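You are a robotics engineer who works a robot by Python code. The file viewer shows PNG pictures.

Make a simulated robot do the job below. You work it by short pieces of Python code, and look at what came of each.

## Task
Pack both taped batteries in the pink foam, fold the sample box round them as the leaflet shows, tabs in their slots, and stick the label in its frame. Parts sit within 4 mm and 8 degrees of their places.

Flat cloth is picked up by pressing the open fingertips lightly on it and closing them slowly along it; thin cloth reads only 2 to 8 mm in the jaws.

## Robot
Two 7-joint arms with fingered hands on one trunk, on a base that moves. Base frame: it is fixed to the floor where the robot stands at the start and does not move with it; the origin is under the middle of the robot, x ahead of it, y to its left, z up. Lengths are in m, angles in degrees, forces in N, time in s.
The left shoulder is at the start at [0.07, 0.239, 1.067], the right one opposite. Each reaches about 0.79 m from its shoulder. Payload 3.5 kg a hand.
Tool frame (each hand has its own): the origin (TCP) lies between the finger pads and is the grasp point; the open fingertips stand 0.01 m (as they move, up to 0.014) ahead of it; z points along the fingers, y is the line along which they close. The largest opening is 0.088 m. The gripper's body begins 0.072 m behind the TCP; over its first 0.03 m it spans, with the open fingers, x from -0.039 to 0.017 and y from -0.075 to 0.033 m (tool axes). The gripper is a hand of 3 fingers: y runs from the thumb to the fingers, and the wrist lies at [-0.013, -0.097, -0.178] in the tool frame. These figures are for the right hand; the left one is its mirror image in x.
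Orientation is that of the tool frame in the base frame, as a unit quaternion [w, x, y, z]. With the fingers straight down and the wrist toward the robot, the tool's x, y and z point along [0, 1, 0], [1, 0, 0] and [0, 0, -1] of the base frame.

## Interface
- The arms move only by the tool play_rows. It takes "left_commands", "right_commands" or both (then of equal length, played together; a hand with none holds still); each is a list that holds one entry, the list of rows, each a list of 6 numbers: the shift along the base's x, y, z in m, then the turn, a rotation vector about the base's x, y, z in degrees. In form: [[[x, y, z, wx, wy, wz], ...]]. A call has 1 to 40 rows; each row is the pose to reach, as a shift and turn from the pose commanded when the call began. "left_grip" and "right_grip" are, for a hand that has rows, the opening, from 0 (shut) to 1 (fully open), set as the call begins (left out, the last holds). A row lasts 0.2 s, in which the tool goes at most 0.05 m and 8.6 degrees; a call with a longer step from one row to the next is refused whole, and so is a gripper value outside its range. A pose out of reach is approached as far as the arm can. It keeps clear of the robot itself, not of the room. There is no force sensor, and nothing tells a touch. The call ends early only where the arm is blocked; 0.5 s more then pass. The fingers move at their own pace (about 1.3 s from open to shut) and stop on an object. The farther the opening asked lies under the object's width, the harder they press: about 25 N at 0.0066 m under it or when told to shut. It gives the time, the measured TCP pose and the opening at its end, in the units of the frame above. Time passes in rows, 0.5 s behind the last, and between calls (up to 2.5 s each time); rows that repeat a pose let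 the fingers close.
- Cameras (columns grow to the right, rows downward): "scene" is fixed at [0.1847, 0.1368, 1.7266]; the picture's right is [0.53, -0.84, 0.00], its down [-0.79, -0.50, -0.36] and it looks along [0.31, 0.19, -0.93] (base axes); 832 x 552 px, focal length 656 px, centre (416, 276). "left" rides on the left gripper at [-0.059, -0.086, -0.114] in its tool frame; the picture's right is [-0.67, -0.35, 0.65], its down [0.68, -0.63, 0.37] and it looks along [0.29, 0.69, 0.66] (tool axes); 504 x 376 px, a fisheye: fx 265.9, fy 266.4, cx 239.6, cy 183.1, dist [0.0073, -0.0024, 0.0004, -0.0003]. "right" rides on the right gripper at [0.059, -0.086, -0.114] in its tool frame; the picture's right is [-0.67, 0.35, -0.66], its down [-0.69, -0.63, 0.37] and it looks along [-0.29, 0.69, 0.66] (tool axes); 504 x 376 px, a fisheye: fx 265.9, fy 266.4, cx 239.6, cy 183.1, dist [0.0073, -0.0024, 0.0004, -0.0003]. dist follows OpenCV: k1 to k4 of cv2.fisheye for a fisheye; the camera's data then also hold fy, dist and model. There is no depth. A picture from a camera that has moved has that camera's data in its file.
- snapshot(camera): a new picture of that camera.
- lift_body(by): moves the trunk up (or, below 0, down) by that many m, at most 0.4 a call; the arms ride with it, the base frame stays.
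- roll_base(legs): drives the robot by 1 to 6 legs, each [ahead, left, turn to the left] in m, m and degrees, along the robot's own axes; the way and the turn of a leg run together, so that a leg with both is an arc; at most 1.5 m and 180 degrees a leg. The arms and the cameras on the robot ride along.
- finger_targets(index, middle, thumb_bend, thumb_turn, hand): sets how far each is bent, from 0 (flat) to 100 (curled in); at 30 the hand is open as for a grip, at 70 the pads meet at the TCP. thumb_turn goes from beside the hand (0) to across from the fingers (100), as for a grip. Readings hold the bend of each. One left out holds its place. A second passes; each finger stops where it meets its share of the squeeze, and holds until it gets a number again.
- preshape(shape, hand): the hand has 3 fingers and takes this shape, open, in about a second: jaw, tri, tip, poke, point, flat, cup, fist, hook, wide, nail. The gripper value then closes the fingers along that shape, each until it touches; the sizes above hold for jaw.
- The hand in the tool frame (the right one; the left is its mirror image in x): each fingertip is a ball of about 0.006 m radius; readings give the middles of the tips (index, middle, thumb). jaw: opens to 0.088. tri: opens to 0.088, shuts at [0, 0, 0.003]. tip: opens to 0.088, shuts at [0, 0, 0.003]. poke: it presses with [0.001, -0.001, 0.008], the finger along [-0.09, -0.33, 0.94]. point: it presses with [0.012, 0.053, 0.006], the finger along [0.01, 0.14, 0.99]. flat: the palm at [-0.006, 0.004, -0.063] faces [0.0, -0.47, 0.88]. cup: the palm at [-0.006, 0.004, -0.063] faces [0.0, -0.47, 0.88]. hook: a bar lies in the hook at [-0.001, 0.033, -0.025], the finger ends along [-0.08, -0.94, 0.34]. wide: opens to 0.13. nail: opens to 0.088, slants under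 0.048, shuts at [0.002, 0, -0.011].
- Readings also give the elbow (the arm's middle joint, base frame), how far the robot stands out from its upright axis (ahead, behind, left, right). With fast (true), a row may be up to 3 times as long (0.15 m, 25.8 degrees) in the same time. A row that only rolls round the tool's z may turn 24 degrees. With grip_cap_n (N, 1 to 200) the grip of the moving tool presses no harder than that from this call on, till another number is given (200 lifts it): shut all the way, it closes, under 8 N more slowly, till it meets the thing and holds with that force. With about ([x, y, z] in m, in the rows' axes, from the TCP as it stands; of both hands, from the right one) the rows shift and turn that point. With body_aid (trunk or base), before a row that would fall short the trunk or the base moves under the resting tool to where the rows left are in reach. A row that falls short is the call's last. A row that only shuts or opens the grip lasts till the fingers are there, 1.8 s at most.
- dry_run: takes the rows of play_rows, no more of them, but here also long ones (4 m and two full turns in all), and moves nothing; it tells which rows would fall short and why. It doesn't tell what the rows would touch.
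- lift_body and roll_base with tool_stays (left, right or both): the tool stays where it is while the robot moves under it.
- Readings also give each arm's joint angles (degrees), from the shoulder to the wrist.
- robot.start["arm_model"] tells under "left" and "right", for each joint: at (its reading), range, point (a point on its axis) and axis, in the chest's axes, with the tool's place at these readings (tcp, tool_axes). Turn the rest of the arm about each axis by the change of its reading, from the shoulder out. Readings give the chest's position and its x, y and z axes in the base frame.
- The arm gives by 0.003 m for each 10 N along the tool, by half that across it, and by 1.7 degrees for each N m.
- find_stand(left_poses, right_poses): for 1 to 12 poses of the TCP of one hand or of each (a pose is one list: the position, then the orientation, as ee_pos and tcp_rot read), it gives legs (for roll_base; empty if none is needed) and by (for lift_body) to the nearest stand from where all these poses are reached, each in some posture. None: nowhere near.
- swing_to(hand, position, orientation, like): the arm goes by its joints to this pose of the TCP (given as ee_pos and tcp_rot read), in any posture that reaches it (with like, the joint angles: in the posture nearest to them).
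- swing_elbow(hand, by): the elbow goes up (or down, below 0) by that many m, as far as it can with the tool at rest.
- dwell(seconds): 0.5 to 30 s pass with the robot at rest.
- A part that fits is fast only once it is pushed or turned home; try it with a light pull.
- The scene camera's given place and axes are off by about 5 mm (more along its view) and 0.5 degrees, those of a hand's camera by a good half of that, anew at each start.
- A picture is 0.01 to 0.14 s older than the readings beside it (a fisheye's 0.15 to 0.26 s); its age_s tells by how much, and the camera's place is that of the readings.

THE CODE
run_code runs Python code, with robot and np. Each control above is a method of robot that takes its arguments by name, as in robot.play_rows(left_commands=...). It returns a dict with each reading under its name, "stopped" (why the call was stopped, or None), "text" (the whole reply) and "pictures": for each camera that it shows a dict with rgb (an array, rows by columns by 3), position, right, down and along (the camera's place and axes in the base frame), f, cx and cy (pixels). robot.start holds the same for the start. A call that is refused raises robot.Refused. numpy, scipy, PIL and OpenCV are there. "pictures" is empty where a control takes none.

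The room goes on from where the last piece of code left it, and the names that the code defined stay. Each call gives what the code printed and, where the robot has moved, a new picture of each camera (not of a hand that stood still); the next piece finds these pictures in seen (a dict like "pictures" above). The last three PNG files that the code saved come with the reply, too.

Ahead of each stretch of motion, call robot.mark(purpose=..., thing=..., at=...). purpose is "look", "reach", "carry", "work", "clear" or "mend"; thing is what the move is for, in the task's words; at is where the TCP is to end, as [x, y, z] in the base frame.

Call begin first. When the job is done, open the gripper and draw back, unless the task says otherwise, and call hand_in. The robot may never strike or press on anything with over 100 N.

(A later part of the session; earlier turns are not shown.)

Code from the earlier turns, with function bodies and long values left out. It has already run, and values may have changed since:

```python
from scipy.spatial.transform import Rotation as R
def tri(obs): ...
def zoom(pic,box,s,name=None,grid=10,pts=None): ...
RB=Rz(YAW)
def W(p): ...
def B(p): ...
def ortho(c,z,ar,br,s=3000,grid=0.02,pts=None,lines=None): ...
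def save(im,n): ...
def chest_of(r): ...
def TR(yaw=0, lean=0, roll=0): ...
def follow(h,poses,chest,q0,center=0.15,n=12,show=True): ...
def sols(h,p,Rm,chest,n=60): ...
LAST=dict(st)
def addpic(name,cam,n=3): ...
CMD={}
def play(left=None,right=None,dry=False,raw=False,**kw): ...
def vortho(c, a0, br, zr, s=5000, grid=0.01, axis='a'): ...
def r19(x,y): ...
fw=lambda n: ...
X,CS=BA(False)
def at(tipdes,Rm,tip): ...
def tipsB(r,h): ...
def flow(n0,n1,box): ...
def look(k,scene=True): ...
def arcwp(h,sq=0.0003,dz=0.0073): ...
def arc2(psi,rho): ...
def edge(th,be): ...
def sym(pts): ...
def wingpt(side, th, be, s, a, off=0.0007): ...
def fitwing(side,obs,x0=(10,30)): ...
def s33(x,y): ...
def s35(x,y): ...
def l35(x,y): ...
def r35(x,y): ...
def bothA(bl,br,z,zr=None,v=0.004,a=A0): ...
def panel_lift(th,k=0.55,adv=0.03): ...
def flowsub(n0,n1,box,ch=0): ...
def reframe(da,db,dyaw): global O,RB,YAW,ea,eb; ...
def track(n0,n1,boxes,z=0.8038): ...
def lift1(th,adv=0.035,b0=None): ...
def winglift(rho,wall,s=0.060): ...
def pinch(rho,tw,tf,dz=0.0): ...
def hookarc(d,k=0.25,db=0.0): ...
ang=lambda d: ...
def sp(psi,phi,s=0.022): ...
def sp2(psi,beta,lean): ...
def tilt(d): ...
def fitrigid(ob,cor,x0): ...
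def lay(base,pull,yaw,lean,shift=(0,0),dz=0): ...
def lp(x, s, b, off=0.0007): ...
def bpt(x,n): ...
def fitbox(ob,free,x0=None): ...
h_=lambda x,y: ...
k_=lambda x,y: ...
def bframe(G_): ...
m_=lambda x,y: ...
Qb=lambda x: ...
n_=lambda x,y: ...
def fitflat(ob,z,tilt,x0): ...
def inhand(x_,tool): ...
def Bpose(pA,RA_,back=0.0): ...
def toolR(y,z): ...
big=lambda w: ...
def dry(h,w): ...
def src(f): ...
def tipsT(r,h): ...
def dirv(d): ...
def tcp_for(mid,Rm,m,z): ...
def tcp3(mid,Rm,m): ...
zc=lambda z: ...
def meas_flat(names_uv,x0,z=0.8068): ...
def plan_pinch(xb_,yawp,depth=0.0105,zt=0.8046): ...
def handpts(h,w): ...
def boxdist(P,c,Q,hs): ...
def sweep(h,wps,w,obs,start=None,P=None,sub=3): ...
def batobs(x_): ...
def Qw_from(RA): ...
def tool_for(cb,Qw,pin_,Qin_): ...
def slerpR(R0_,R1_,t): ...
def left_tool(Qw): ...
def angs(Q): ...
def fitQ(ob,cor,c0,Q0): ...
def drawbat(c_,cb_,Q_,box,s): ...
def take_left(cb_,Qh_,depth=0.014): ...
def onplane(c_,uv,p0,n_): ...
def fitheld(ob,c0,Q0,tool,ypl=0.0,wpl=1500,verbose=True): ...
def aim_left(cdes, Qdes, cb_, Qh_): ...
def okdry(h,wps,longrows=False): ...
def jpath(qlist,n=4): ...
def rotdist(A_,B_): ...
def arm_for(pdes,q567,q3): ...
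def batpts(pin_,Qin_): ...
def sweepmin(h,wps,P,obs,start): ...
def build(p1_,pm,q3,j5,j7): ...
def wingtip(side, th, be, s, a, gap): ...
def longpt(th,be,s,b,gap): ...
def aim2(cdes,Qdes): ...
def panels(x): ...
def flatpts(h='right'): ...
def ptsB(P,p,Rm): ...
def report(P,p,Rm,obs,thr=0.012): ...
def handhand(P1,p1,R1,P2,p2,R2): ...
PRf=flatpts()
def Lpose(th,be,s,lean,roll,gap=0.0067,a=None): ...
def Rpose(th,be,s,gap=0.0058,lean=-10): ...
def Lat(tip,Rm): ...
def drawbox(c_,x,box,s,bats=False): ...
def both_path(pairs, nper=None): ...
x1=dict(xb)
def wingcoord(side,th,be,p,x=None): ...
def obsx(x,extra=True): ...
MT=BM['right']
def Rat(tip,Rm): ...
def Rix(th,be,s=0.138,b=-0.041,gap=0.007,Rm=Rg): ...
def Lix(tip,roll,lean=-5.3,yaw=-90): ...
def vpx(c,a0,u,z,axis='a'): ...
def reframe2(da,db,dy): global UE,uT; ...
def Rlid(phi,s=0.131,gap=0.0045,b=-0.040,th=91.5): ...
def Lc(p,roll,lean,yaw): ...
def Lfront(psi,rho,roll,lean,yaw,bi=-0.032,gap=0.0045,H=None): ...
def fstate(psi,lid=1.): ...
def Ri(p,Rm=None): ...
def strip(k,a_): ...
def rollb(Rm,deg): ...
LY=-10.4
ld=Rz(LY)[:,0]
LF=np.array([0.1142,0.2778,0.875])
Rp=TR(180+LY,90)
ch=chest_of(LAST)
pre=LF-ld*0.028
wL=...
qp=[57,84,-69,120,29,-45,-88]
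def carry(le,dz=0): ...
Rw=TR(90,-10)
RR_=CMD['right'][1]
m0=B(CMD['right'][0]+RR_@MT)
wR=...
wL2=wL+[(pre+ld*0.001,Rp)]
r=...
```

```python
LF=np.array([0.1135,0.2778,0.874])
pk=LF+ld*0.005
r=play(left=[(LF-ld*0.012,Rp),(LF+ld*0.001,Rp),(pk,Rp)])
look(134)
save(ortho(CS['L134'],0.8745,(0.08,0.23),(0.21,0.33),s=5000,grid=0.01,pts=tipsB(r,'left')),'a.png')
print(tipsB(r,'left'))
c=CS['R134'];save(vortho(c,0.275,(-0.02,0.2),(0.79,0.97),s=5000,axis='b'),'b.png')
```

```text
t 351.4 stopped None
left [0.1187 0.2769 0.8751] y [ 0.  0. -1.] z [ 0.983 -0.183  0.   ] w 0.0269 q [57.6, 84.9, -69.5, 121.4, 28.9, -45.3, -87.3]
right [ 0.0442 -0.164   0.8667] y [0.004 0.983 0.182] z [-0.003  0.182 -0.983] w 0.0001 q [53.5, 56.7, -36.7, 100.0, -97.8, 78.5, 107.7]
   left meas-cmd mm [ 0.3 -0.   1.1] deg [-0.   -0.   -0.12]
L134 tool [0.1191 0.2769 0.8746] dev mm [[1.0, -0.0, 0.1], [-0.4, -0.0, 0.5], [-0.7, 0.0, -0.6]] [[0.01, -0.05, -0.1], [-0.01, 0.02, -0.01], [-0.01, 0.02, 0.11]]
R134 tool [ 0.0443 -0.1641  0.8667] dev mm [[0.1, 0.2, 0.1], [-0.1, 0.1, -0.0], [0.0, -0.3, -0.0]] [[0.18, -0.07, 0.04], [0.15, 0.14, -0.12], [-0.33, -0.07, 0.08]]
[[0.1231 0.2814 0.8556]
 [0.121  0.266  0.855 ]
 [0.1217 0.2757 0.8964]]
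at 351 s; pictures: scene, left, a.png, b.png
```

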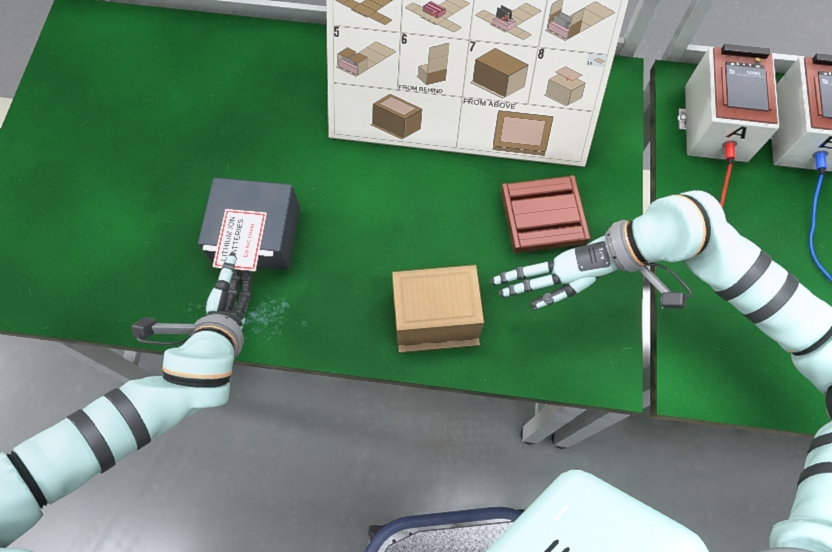

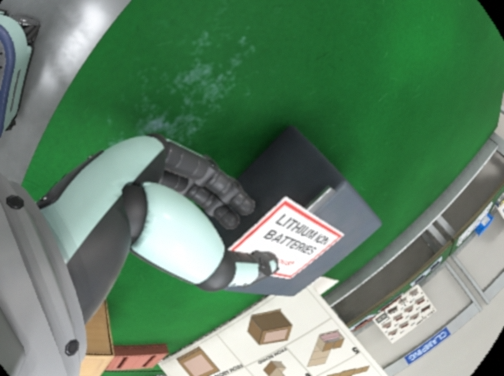

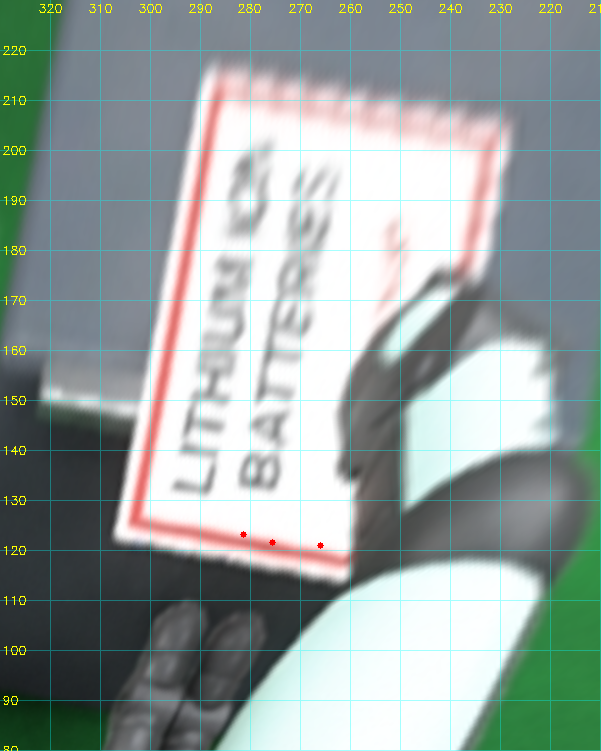

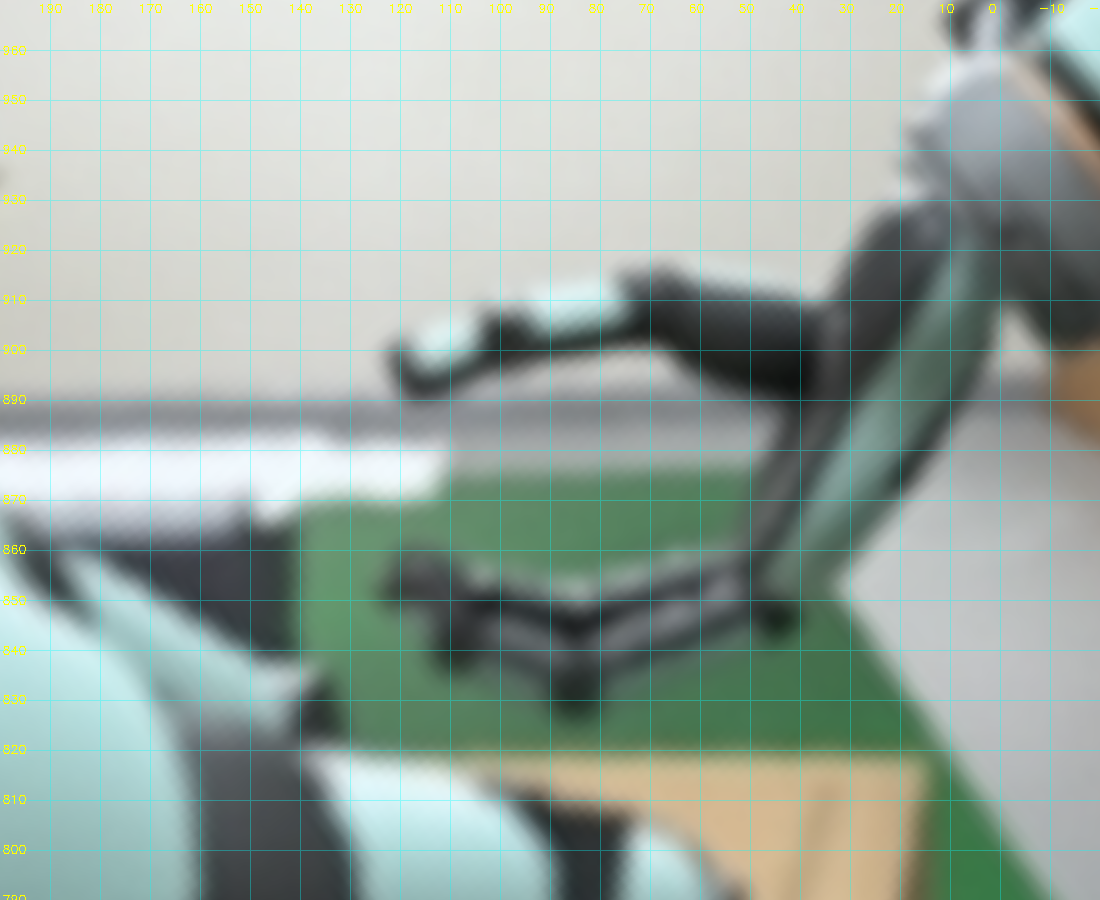

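```python
r=play(left=[(pk,Rp)],left_grip=0.0,grip_cap_n=200)
look(135)
print(tipsB(r,'left'));print(tipsT(r,'left'),r['left_bend'])
save(np.hstack([ortho(CS[k],0.8745,(0.08,0.23),(0.21,0.33),s=5000,grid=0.01,pts=tipsB(r,'left')) for k in('L135','S135')]),'a.png')
c=CS['R135'];save(vortho(c,0.275,(-0.02,0.2),(0.79,0.97),s=5000,axis='b'),'b.png')
```

```text
t 352.9 stopped None
left [0.1197 0.2765 0.8753] y [ 0.003  0.001 -1.   ] z [ 0.984 -0.18   0.002] w 0.0001 q [57.7, 84.8, -69.5, 121.3, 28.9, -45.3, -87.3]
right [ 0.0447 -0.1646  0.8652] y [0.004 0.983 0.182] z [-0.003  0.182 -0.983] w 0.0001 q [53.5, 56.7, -36.7, 100.0, -97.8, 78.5, 107.7]
   left meas-cmd mm [ 1.3 -0.4  1.3] deg [ 0.06 -0.15  0.01]
L135 tool [0.1193 0.2765 0.8747] dev mm [[0.5, -0.4, 0.2], [0.4, 0.0, 0.6], [-0.9, 0.4, -0.7]] [[0.07, -0.05, -0.03], [-0.0, -0.05, 0.02], [-0.06, 0.1, 0.01]]
R135 tool [ 0.0446 -0.1645  0.8664] dev mm [[0.3, -0.1, 1.0], [0.0, -0.1, -1.2], [-0.3, 0.2, 0.2]] [[0.26, -0.01, 0.06], [0.11, 0.11, -0.13], [-0.37, -0.1, 0.07]]
[[0.1235 0.2806 0.8712]
 [0.1208 0.2669 0.8713]
 [0.1212 0.2763 0.8796]]
[[-0.0047  0.0041  0.003 ]
 [ 0.0092  0.004   0.0028]
 [-0.0001 -0.0043  0.0015]] [71.0, 71.0, 70.0, 100.0]
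at 353 s; pictures: scene, left, a.png, b.png
```

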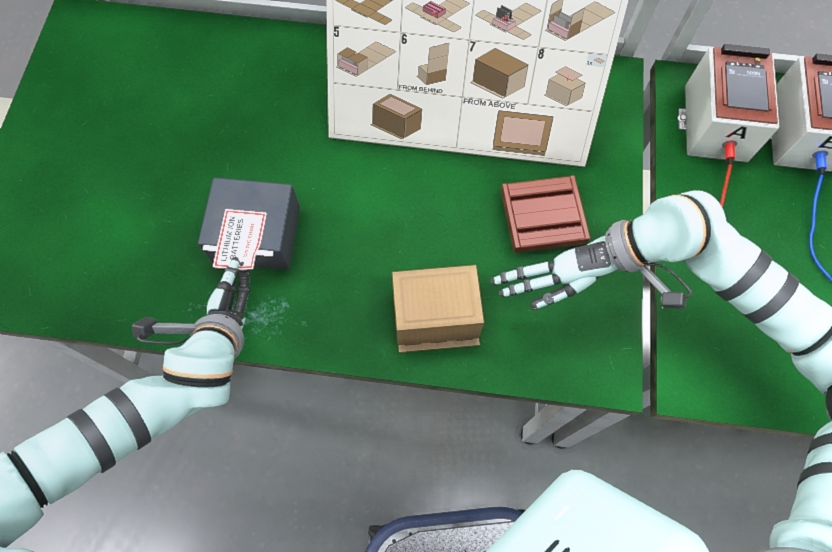

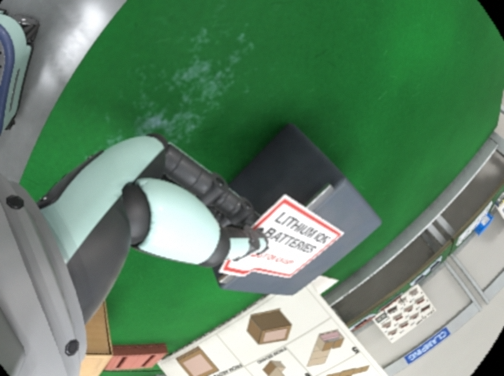

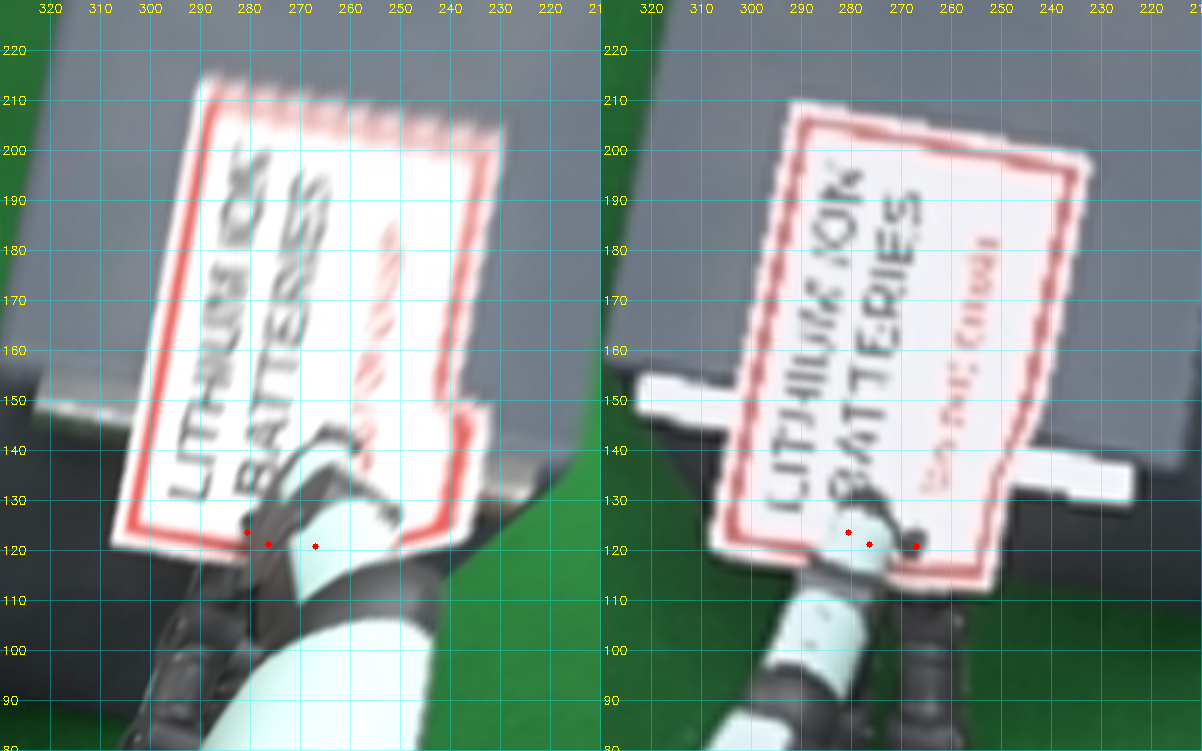

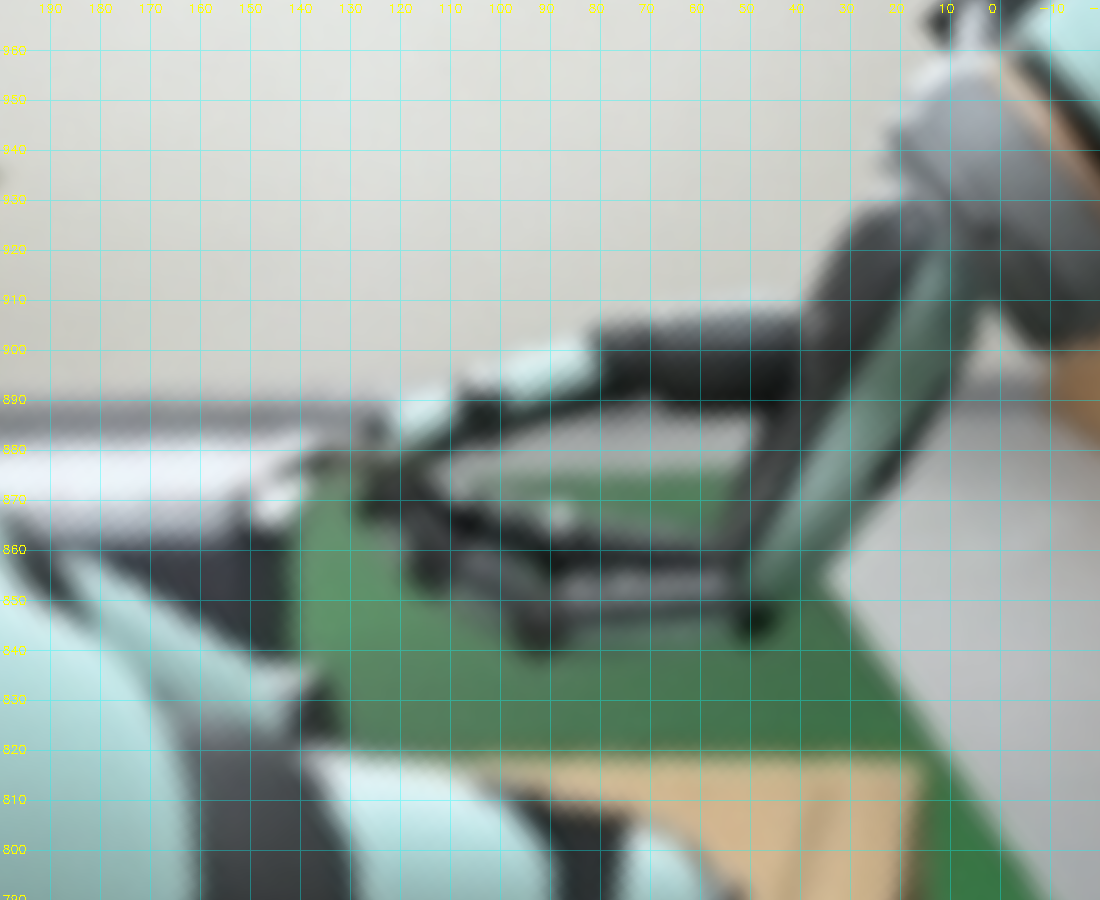

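```python
w=[(pk+ld*x_+[0,0,z_],TR(180+LY,le)) for x_,z_,le in((0.001,0.006,87),(0.004,0.015,83),(0.007,0.025,79),(0.010,0.035,77),(0.012,0.044,76),(0.012,0.050,76),(0.012,0.051,76))]
ok,t=okdry('left',w);print(t)
if ok:
    robot.mark(purpose='work',thing='peel the label off the dispenser',at=W(w[-1][0]).tolist())
    r=play(left=w)
    look(136)
    print(tipsT(r,'left'),r['left_bend'])
    c=CS['R136'];save(vortho(c,0.275,(-0.02,0.26),(0.79,0.99),s=4000,axis='b'),'b.png')
    zoom(CS['L136'],(180,110,400,310),4,'a.png')
    zoom(CS['S136'],(170,165,310,305),6,'c.png')
```

```text
every row is in reach
left fingertips at the last pose, as now bent (base frame): [[0.353, 0.539, 0.921], [0.359, 0.528, 0.921], [0.356, 0.536, 0.929]]
t 354.8 stopped None
left [0.1306 0.2742 0.9256] y [-0.24   0.038 -0.97 ] z [ 0.954 -0.177 -0.243] w 0.0001 q [79.7, 87.5, -77.7, 118.1, 72.8, -53.2, -110.8]
right [ 0.0444 -0.1644  0.8653] y [0.004 0.983 0.182] z [-0.003  0.182 -0.983] w 0.0001 q [53.3, 56.5, -36.9, 99.7, -97.8, 78.4, 107.5]
   left meas-cmd mm [ 0.3 -0.5  0.6] deg [-0.32  0.15 -0.02]
L136 tool [0.1306 0.2744 0.9256] dev mm [[0.4, -0.1, 0.6], [-0.0, -0.2, -0.0], [-0.4, 0.3, -0.6]] [[-0.08, 0.03, -0.14], [-0.12, 0.06, 0.06], [0.2, -0.09, 0.08]]
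R136 tool [ 0.0445 -0.1644  0.8665] dev mm [[0.2, -0.0, 1.0], [-0.1, -0.0, -1.2], [-0.2, 0.1, 0.2]] [[0.26, -0.02, 0.06], [0.11, 0.12, -0.13], [-0.37, -0.1, 0.07]]
[[-0.0053  0.0027  0.0022]
 [ 0.0082  0.0031  0.003 ]
 [-0.0015 -0.0044  0.0024]] [71.0, 71.0, 72.0, 100.0]
at 355 s; pictures: scene, left, b.png, a.png, c.png
```

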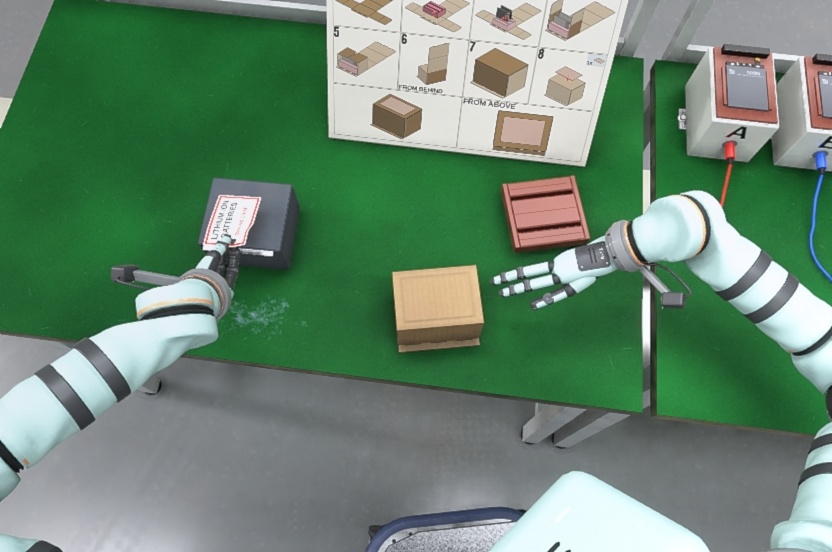

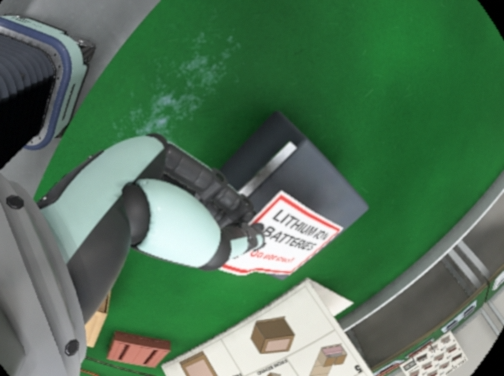

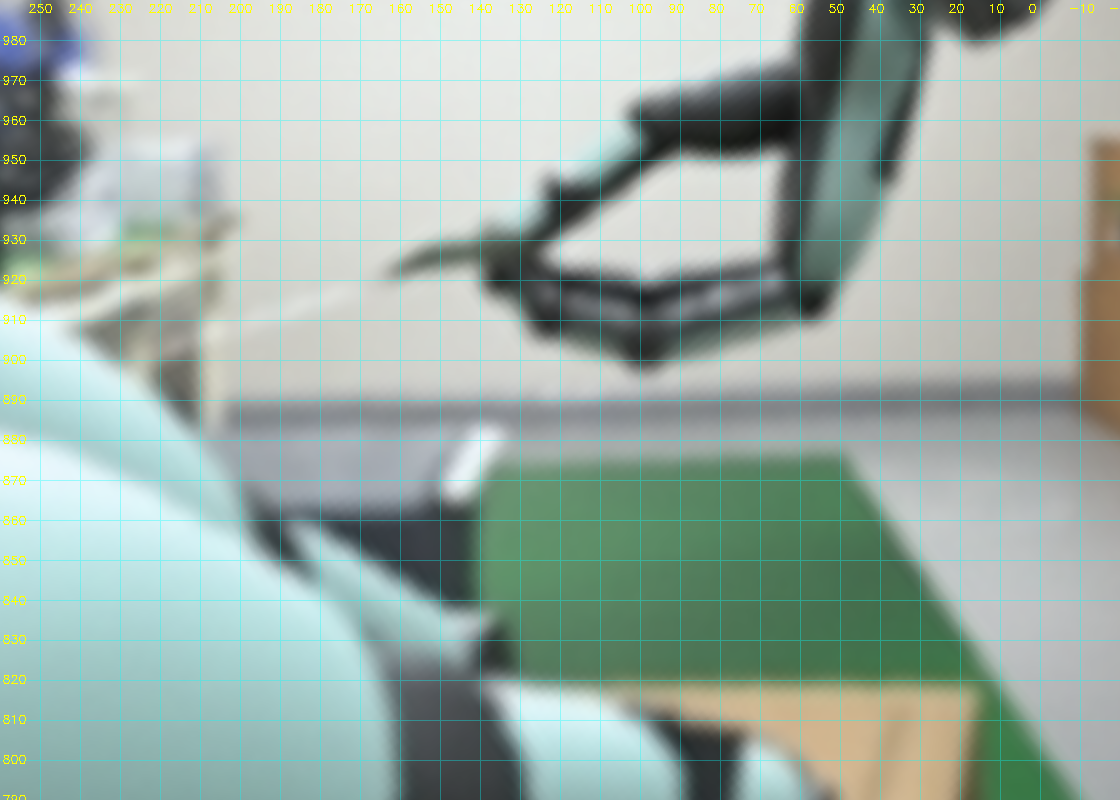

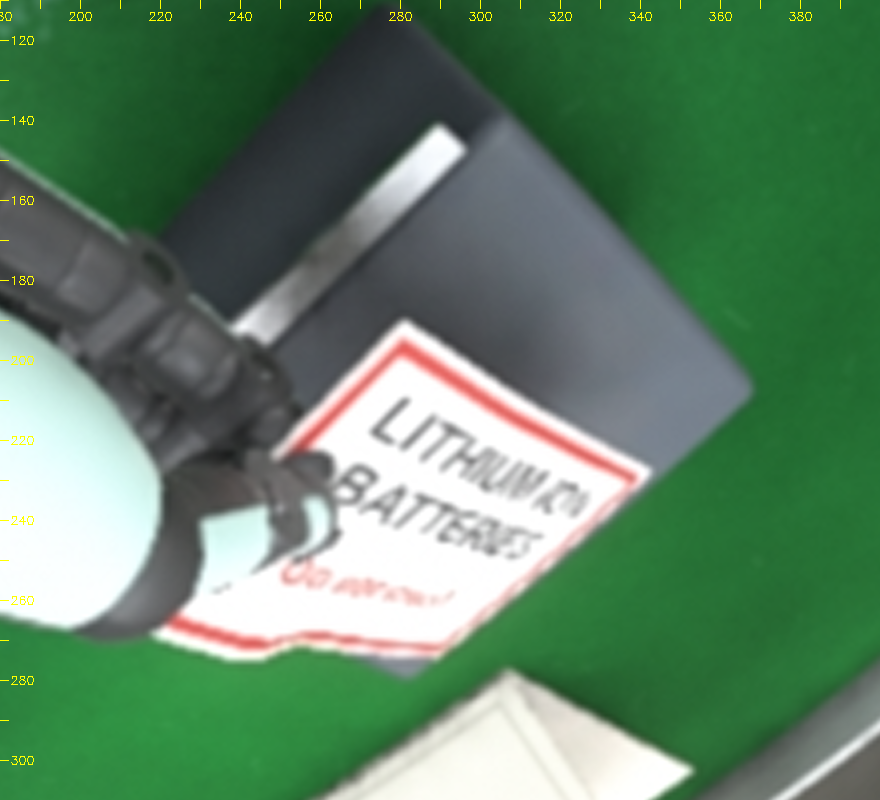

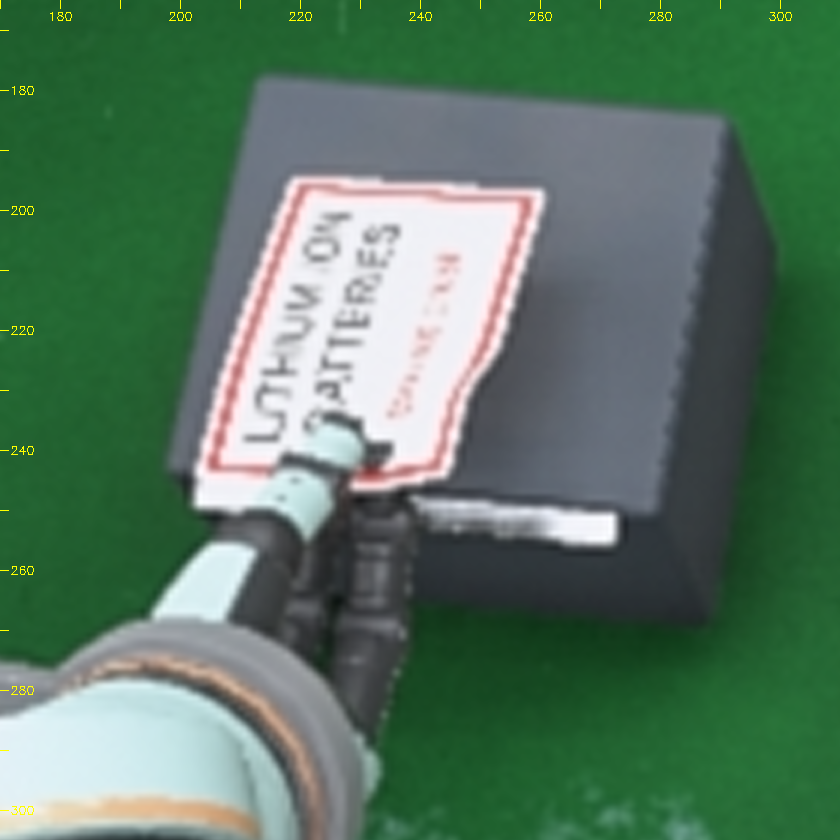

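```python
from scipy.optimize import least_squares
S=CS['S136'];c=CS['L136']
pL=W(np.array([0.1306,0.2744,0.9256]));RL_=CMD['left'][1]
for nm,u1,u2 in(('near L red',(205.3,242.8),(280.7,196.3)),('far L red',(220.5,196),(339,229.5)),('far R red',(258.3,198.3),(290,272))):
    X_,e=tri([(S,u1),(c,u2)]);print(nm,B(X_),e,'tool',(RL_.T@(X_-pL)).round(4))
addpic('S136b','scene',8)
im=ortho(CS['S136b'],0.8767,(-0.015,0.105),(-0.075,0.075),s=8000,grid=0.01).astype(float)
im=np.clip((im-im[300:700,300:900].mean((0,1)))*3+150,0,255).astype(np.uint8);save(im,'a.png')
```

```text
near L red [0.1331 0.3032 0.9253] [array([0.2, 0.4]), array([1.1, 0.4])] tool [-0.0288  0.0009 -0.0026]
far L red [0.2142 0.2898 0.9041] [array([0.2, 0.2]), array([0.5, 0. ])] tool [-0.0303  0.0016  0.0823]
far R red [0.2046 0.2363 0.9058] [array([0.2, 0.3]), array([0.6, 0.2])] tool [ 0.0241 -0.      0.0821]
at 355 s; pictures: a.png
```

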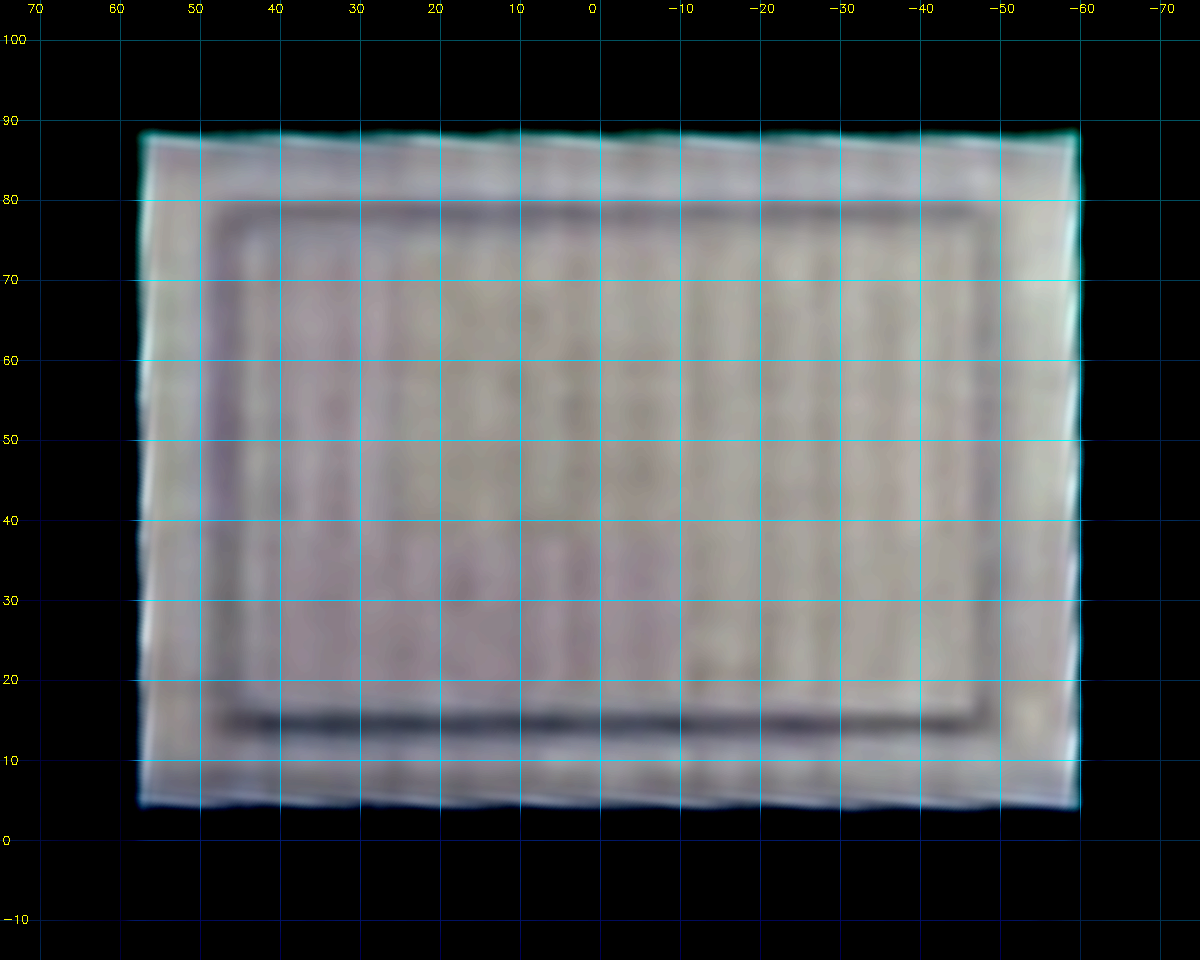

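```python
FE=np.array([-0.003,0.0008,0.085]);ZL=0.8767
Rpl=TR(90.4,68)
def Lfar(p,Rm): return (at(p,Rm,FE),Rm)
cw=[(np.array((0.105,0.262,0.93)),TR(166,84)),(np.array((0.08,0.215,0.93)),TR(152,98)),(np.array((0.065,0.16,0.935)),TR(131,106)),(np.array((0.052,0.11,0.938)),TR(110,98)),(np.array((0.045,0.065,0.934)),TR(95,82)),
    Lfar((0.0465,-0.043,ZL+0.014),TR(90.4,70)),Lfar((0.0465,-0.046,ZL+0.007),Rpl),Lfar((0.0465,-0.046,ZL+0.0065),Rpl),Lfar((0.0465,-0.046,ZL+0.006),Rpl)]
PLab=np.array([[x_,0,z_,0.001] for x_ in(-0.033,0,0.027) for z_ in(0,0.03,0.06,0.085)])
PLs=np.vstack([handpts('left',0.0),PLab,[[x_,y_,z_,r_] for x_ in(-0.005,0.009) for y_,z_,r_ in((0.014,-0.006,0.008),(0.027,-0.028,0.009),(0.026,-0.07,0.01))]])
o=obsx(x1);sweep('left',cw,0,{k:o[k] for k in('lid','wallL','disp','table')},P=PLs)
follow('left',[(W(np.array(p)),Rm) for p,Rm in cw],chest_of(LAST),[79.7,87.5,-77.7,118.1,72.8,-53.2,-110.8],n=8)
play(left=cw,dry=True);
```

```text
lid        4.7 mm at TCP [0.043 0.032 0.915] pt [-0.033  0.     0.085]
  wallL      14.8 mm at TCP [0.043 0.032 0.915] pt [ 0.012  0.034 -0.029]
  disp       28.4 mm at TCP [0.13  0.275 0.925] pt [-0.033  0.     0.085]
  table      71.9 mm at TCP [0.08  0.215 0.93 ] pt [-0.007  0.042 -0.036]
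left [0.105 0.262 0.93 ] [  70.   91.  -73.  126.   54.  -47. -103.] err 0.0002 worst 0.0002 elbow [-0.25  0.49  1.14] w [-0.17  0.44  1.11]
left [0.08  0.215 0.93 ] [ 53.  90. -63. 130.  19. -31. -94.] err 0.0000 worst 0.0000 elbow [-0.27  0.5   1.11] w [-0.2   0.44  1.07]
left [0.065 0.16  0.935] [ 50.  86. -61. 124.  -5.  -3. -97.] err 0.0000 worst 0.0000 elbow [-0.26  0.49  1.09] w [-0.19  0.44  1.05]
left [0.052 0.11  0.938] [ 80.  83. -87. 117. -28.  20. -85.] err 0.0000 worst 0.0000 elbow [-0.21  0.47  1.13] w [-0.13  0.42  1.09]
left [0.045 0.065 0.934] [ 93.  74. -92. 111. -60.  40. -65.] err 0.0000 worst 0.0000 elbow [-0.16  0.43  1.15] w [-0.09  0.38  1.12]
left [0.0429 0.0366 0.9205] [ 96.  66. -88. 108. -79.  54. -53.] err 0.0000 worst 0.0000 elbow [-0.13  0.4   1.15] w [-0.06  0.33  1.13]
left [0.043  0.0325 0.9163] [ 94.  64. -86. 108. -84.  57. -51.] err 0.0000 worst 0.0000 elbow [-0.12  0.39  1.14] w [-0.06  0.33  1.12]
left [0.043  0.0325 0.9158] [ 92.  64. -83. 108. -86.  58. -51.] err 0.0000 worst 0.0000 elbow [-0.12  0.4   1.14] w [-0.06  0.33  1.12]
left [0.043  0.0325 0.9153] [ 91.  64. -82. 108. -87.  60. -51.] err 0.0000 worst 0.0000 elbow [-0.12  0.4   1.13] w [-0.06  0.33  1.11]
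19 rows every row is in reach
left fingertips at the last pose, as now bent (base frame): [[0.436, 0.292, 0.912], [0.426, 0.283, 0.912], [0.434, 0.287, 0.918]]
at 355 s; pictures: scene
```

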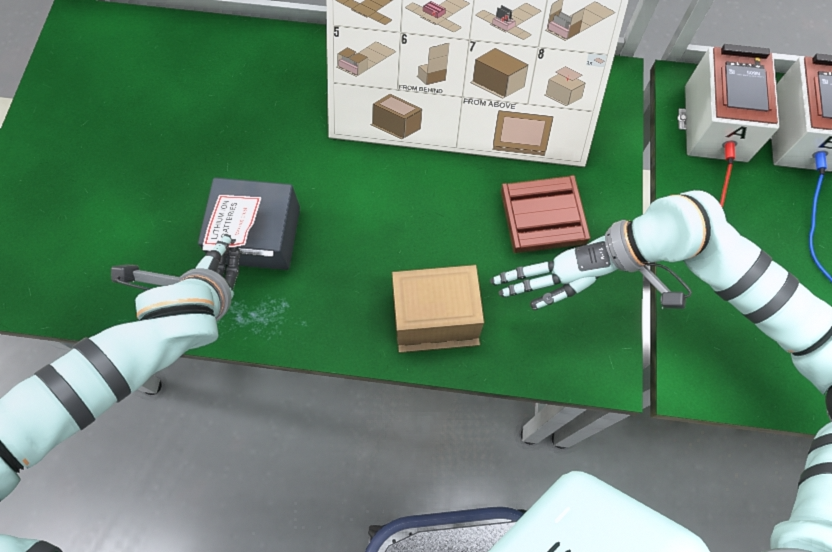

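```python
cw=cw[:5]+[Lfar((0.0465,-0.043,ZL+0.017),TR(90.4,70)),Lfar((0.0465,-0.046,ZL+0.010),Rpl),Lfar((0.0465,-0.046,ZL+0.0093),Rpl),Lfar((0.0465,-0.046,ZL+0.009),Rpl)]
robot.mark(purpose='carry',thing='label to its frame on the lid',at=W(Lfar((0.0465,-0.046,ZL),Rpl)[0]).tolist())
r=play(left=cw)
look(137)
print(tipsT(r,'left'),r['left_bend'])
zoom(CS['L137'],(190,130,400,320),5,'a.png')
zoom(CS['S137'],(370,250,510,360),8,'b.png')
zoom(CS['R137'],(200,30,340,150),7,'c.png')
```

```text
t 358.8 stopped None
left [0.0433 0.0323 0.9196] y [-0.004  0.373 -0.928] z [ 0.005 -0.928 -0.373] w 0.0001 q [126.0, 57.1, -128.0, 108.1, -38.8, 32.9, -71.1]
right [ 0.0443 -0.165   0.8653] y [0.004 0.983 0.182] z [-0.003  0.182 -0.983] w 0.0001 q [53.3, 56.5, -36.9, 99.8, -97.8, 78.4, 107.5]
   left meas-cmd mm [ 0.3 -0.2  1.3] deg [-0.09  0.08 -0.03]
L137 tool [0.0432 0.0324 0.9195] dev mm [[0.2, 0.1, 1.0], [0.0, -0.1, 0.1], [-0.3, 0.1, -1.2]] [[0.1, 0.09, -0.09], [-0.09, -0.01, 0.03], [-0.0, -0.08, 0.06]]
R137 tool [ 0.0439 -0.1651  0.8663] dev mm [[-0.8, -0.9, 0.5], [0.4, 0.2, -1.0], [0.4, 0.8, 0.4]] [[0.21, -0.01, 0.06], [0.14, 0.11, -0.13], [-0.35, -0.11, 0.07]]
[[-0.0047  0.0049  0.003 ]
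 [ 0.0095 -0.0026  0.0001]
 [-0.0006  0.0031  0.0007]] [70.0, 74.0, 75.0, 100.0]
at 359 s; pictures: scene, left, a.png, b.png, c.png
```

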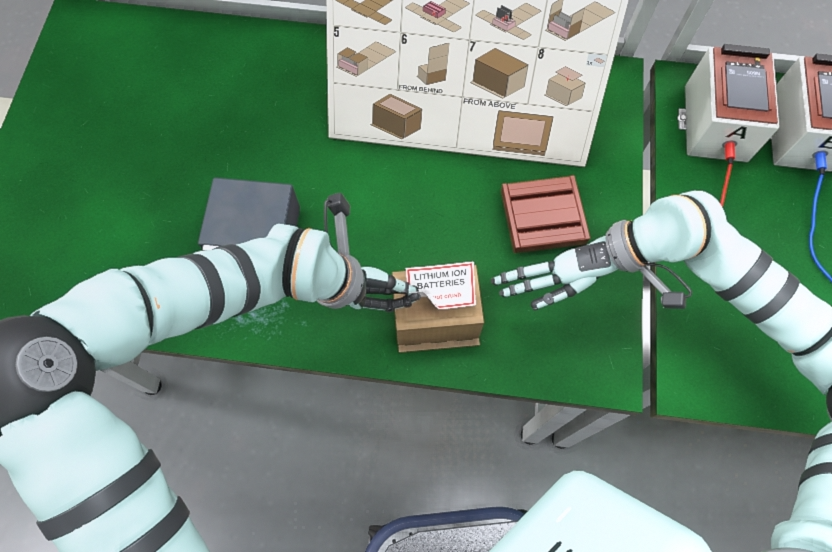

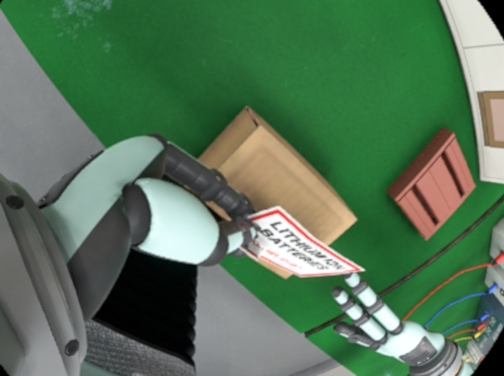

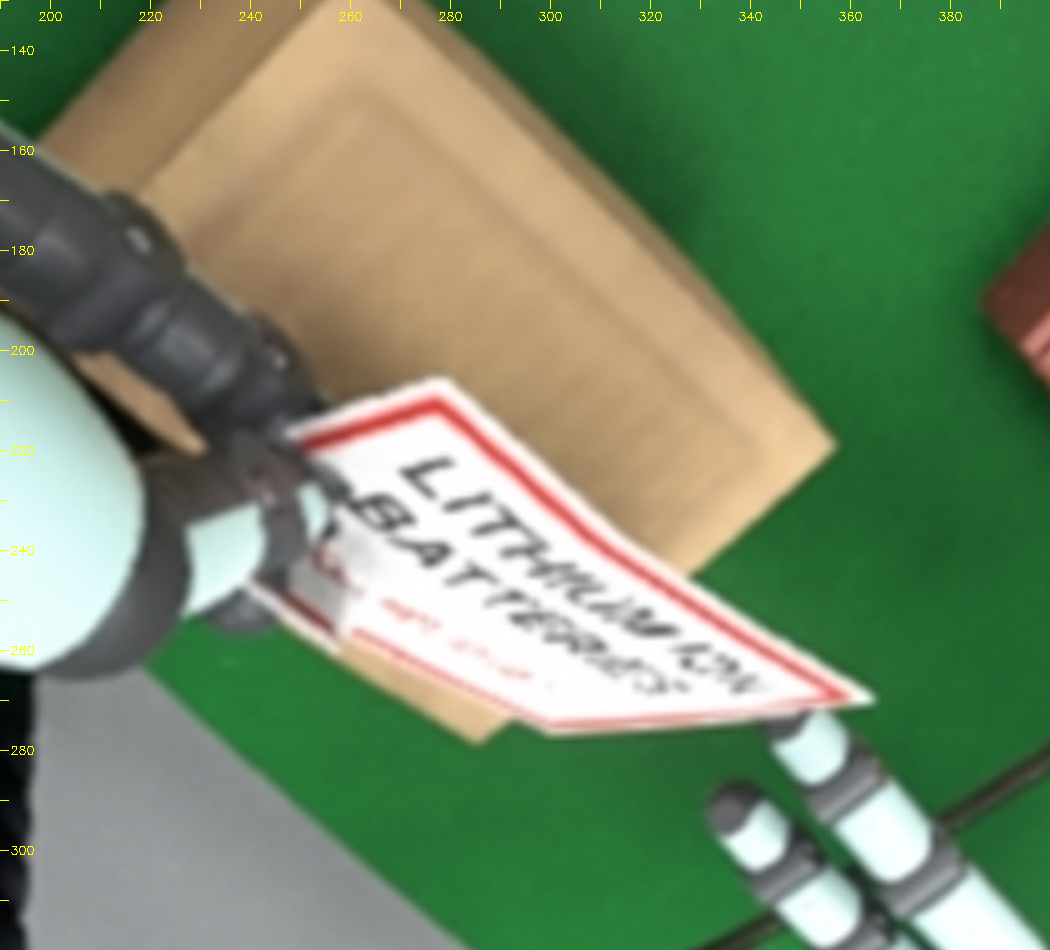

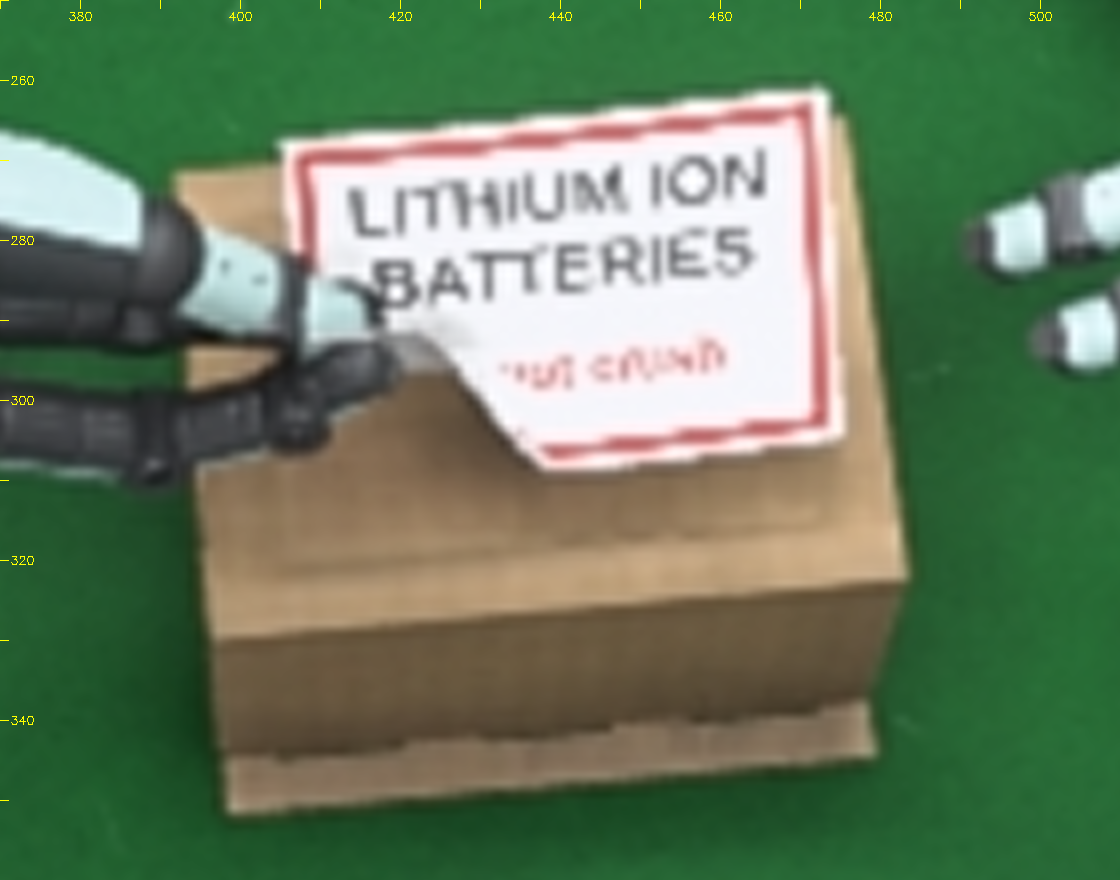

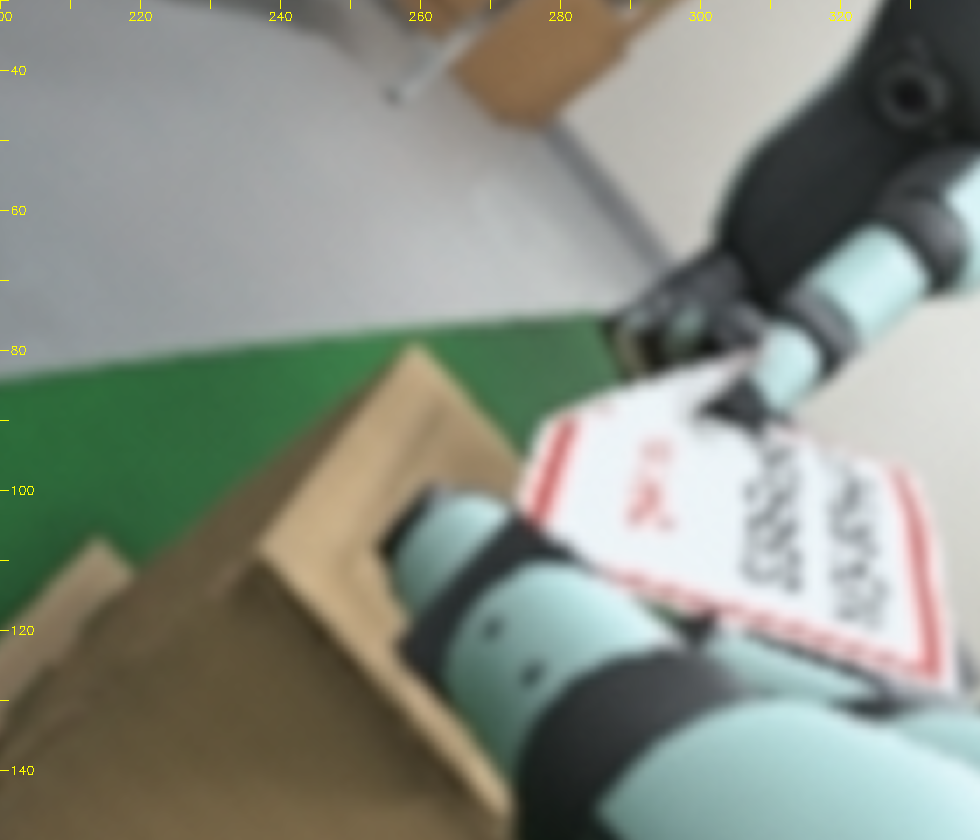

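```python
S=CS['S137'];c=CS['L137'];cr=CS['R137']
pL=W(np.array([0.0432,0.0324,0.9195]));RL_=CMD['left'][1]
PTS={}
for nm,obs_ in(('near back',[(S,(407.8,269.8)),(c,(277,210.6)),(cr,(328.3,97.5))]),('far back',[(S,(470.6,263.6)),(c,(357.5,268.8)),(cr,(333.2,125.8))]),('far front',[(S,(472.6,302.5)),(c,(300.5,275))])):
    X_,e=tri(obs_);PTS[nm]=B(X_);print(nm,B(X_).round(4),e,'tool',(RL_.T@(X_-pL)).round(4))
print(np.linalg.norm(PTS['near back']-PTS['far back']),np.linalg.norm(PTS['far front']-PTS['far back']))
X_,e=tri([(S,(438,306.6)),(cr,(280.5,90.5))]);print('kink',B(X_),e)
```

```text
near back [0.0682 0.0372 0.9306] [array([-0.3,  0. ]), array([ 1.7, -0.1]), array([-0.4, -0.4])] tool [-0.0251 -0.0086 -0.0085]
far back [ 0.0702 -0.0462  0.9275] [array([-0.4,  0.4]), array([0.9, 0.5]), array([-0.2,  0.3])] tool [-0.0264 -0.037   0.07  ]
far front [ 0.0266 -0.0464  0.8963] [array([-0.1,  0.2]), array([0.3, 0. ])] tool [ 0.0172 -0.008   0.0817]
0.08350573413273579 0.05365732741814832
kink [0.0237 0.0005 0.8997] [array([0. , 0.4]), array([0.4, 0.2])]
at 359 s; pictures: none, as the robot has not moved
```

```python
def labframe(P):
    u=P['far back']-P['near back'];u/=np.linalg.norm(u);v=P['far back']-P['far front'];v-=u*(u@v);v/=np.linalg.norm(v)
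    return np.stack([u,v,np.cross(u,v)],1),(P['far back']+P['far front'])/2
def labpose(P,p,Rm,tilt,far):
    F,m=labframe(P);t=np.radians(tilt);u=np.array([0,-np.cos(t),-np.sin(t)]);v=np.array([1.,0,0]);Q=np.stack([u,v,np.cross(u,v)],1)@F.T
    return np.array(far)+Q@(p-m),RB@Q@RB.T@Rm
p0=B(CMD['left'][0])+[0.0002,-0.0001,0.0012]
F,m=labframe(PTS);print(F.round(3),m)
PL0=np.vstack([handpts('left',0.0),[[x_,y_,z_,r_] for x_ in(-0.005,0.009) for y_,z_,r_ in((0.014,-0.006,0.008),(0.027,-0.028,0.009),(0.026,-0.07,0.01))]])
o=obsx(x1)
for tilt in(15,20):
    p1,R1=labpose(PTS,p0,RL_,tilt,(0.0465,-0.0435,ZL+0.001))
    print(tilt,p1.round(4),(RB.T@R1).round(2).tolist(),np.degrees(R.from_matrix(R1@RL_.T).magnitude()).round(1),report(PL0,p1,R1,o,0.04),'| open',report(handpts('left',0.02),p1,R1,o,0.04))
    follow('left',[(W(p1),R1)],chest_of(LAST),[126.0,57.1,-128.0,108.1,-38.8,32.9,-71.1],n=8)
    dry('left',[(p1,R1)])
```

```text
[[ 0.024  0.813 -0.581]
 [-0.999 -0.002 -0.044]
 [-0.037  0.582  0.812]] [ 0.0484 -0.0463  0.9119]
15 [0.0465 0.0314 0.9037] [[-0.81, -0.54, -0.21], [-0.13, 0.53, -0.84], [0.57, -0.65, -0.5]] 37.6  wallL 11.5@[-6, 27, -21] flapL 11.0@[-6, 27, -21] flapR 34.4@[-5, 6, 3] back 35.6@[-5, 6, 3] lid 7.8@[-6, 27, -21] front 27.8@[12, 34, -29] | open  wallL 6.1@[-6, 30, -14] flapL 5.5@[-6, 30, -14] flapR 36.3@[-5, 16, 3] back 38.4@[-5, 16, 3] lid 2.3@[-6, 30, -14] front 23.0@[11, 35, -21]
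left [0.0465 0.0314 0.9037] [ 106.   47. -103.   78.  -61.   92.  -68.] err 0.0001 worst 0.0002 elbow [-0.08  0.3   1.16] w [0.   0.26 1.14]
every row is in reach
left fingertips at the last pose, as now bent (base frame): [[0.435, 0.292, 0.896], [0.432, 0.284, 0.911], [0.433, 0.291, 0.902]]
20 [0.0465 0.0288 0.9101] [[-0.81, -0.54, -0.21], [-0.18, 0.58, -0.79], [0.55, -0.61, -0.57]] 39.5  wallL 20.3@[-6, 27, -21] flapL 19.7@[-6, 27, -21] flapR 36.7@[-5, 6, 3] back 38.9@[-5, 6, 3] lid 16.6@[-6, 27, -21] front 34.7@[12, 34, -29] | open  wallL 15.1@[-6, 30, -14] flapL 14.4@[-6, 30, -14] flapR 38.1@[-5, 16, 3] lid 11.3@[-6, 30, -14] front 29.7@[11, 30, -14]
left [0.0465 0.0288 0.9101] [ 109.   45. -105.   77.  -63.   94.  -65.] err 0.0001 worst 0.0002 elbow [-0.07  0.29  1.18] w [0.   0.24 1.15]
every row is in reach
left fingertips at the last pose, as now bent (base frame): [[0.436, 0.29, 0.903], [0.434, 0.282, 0.918], [0.434, 0.289, 0.908]]
at 359 s; pictures: scene
```

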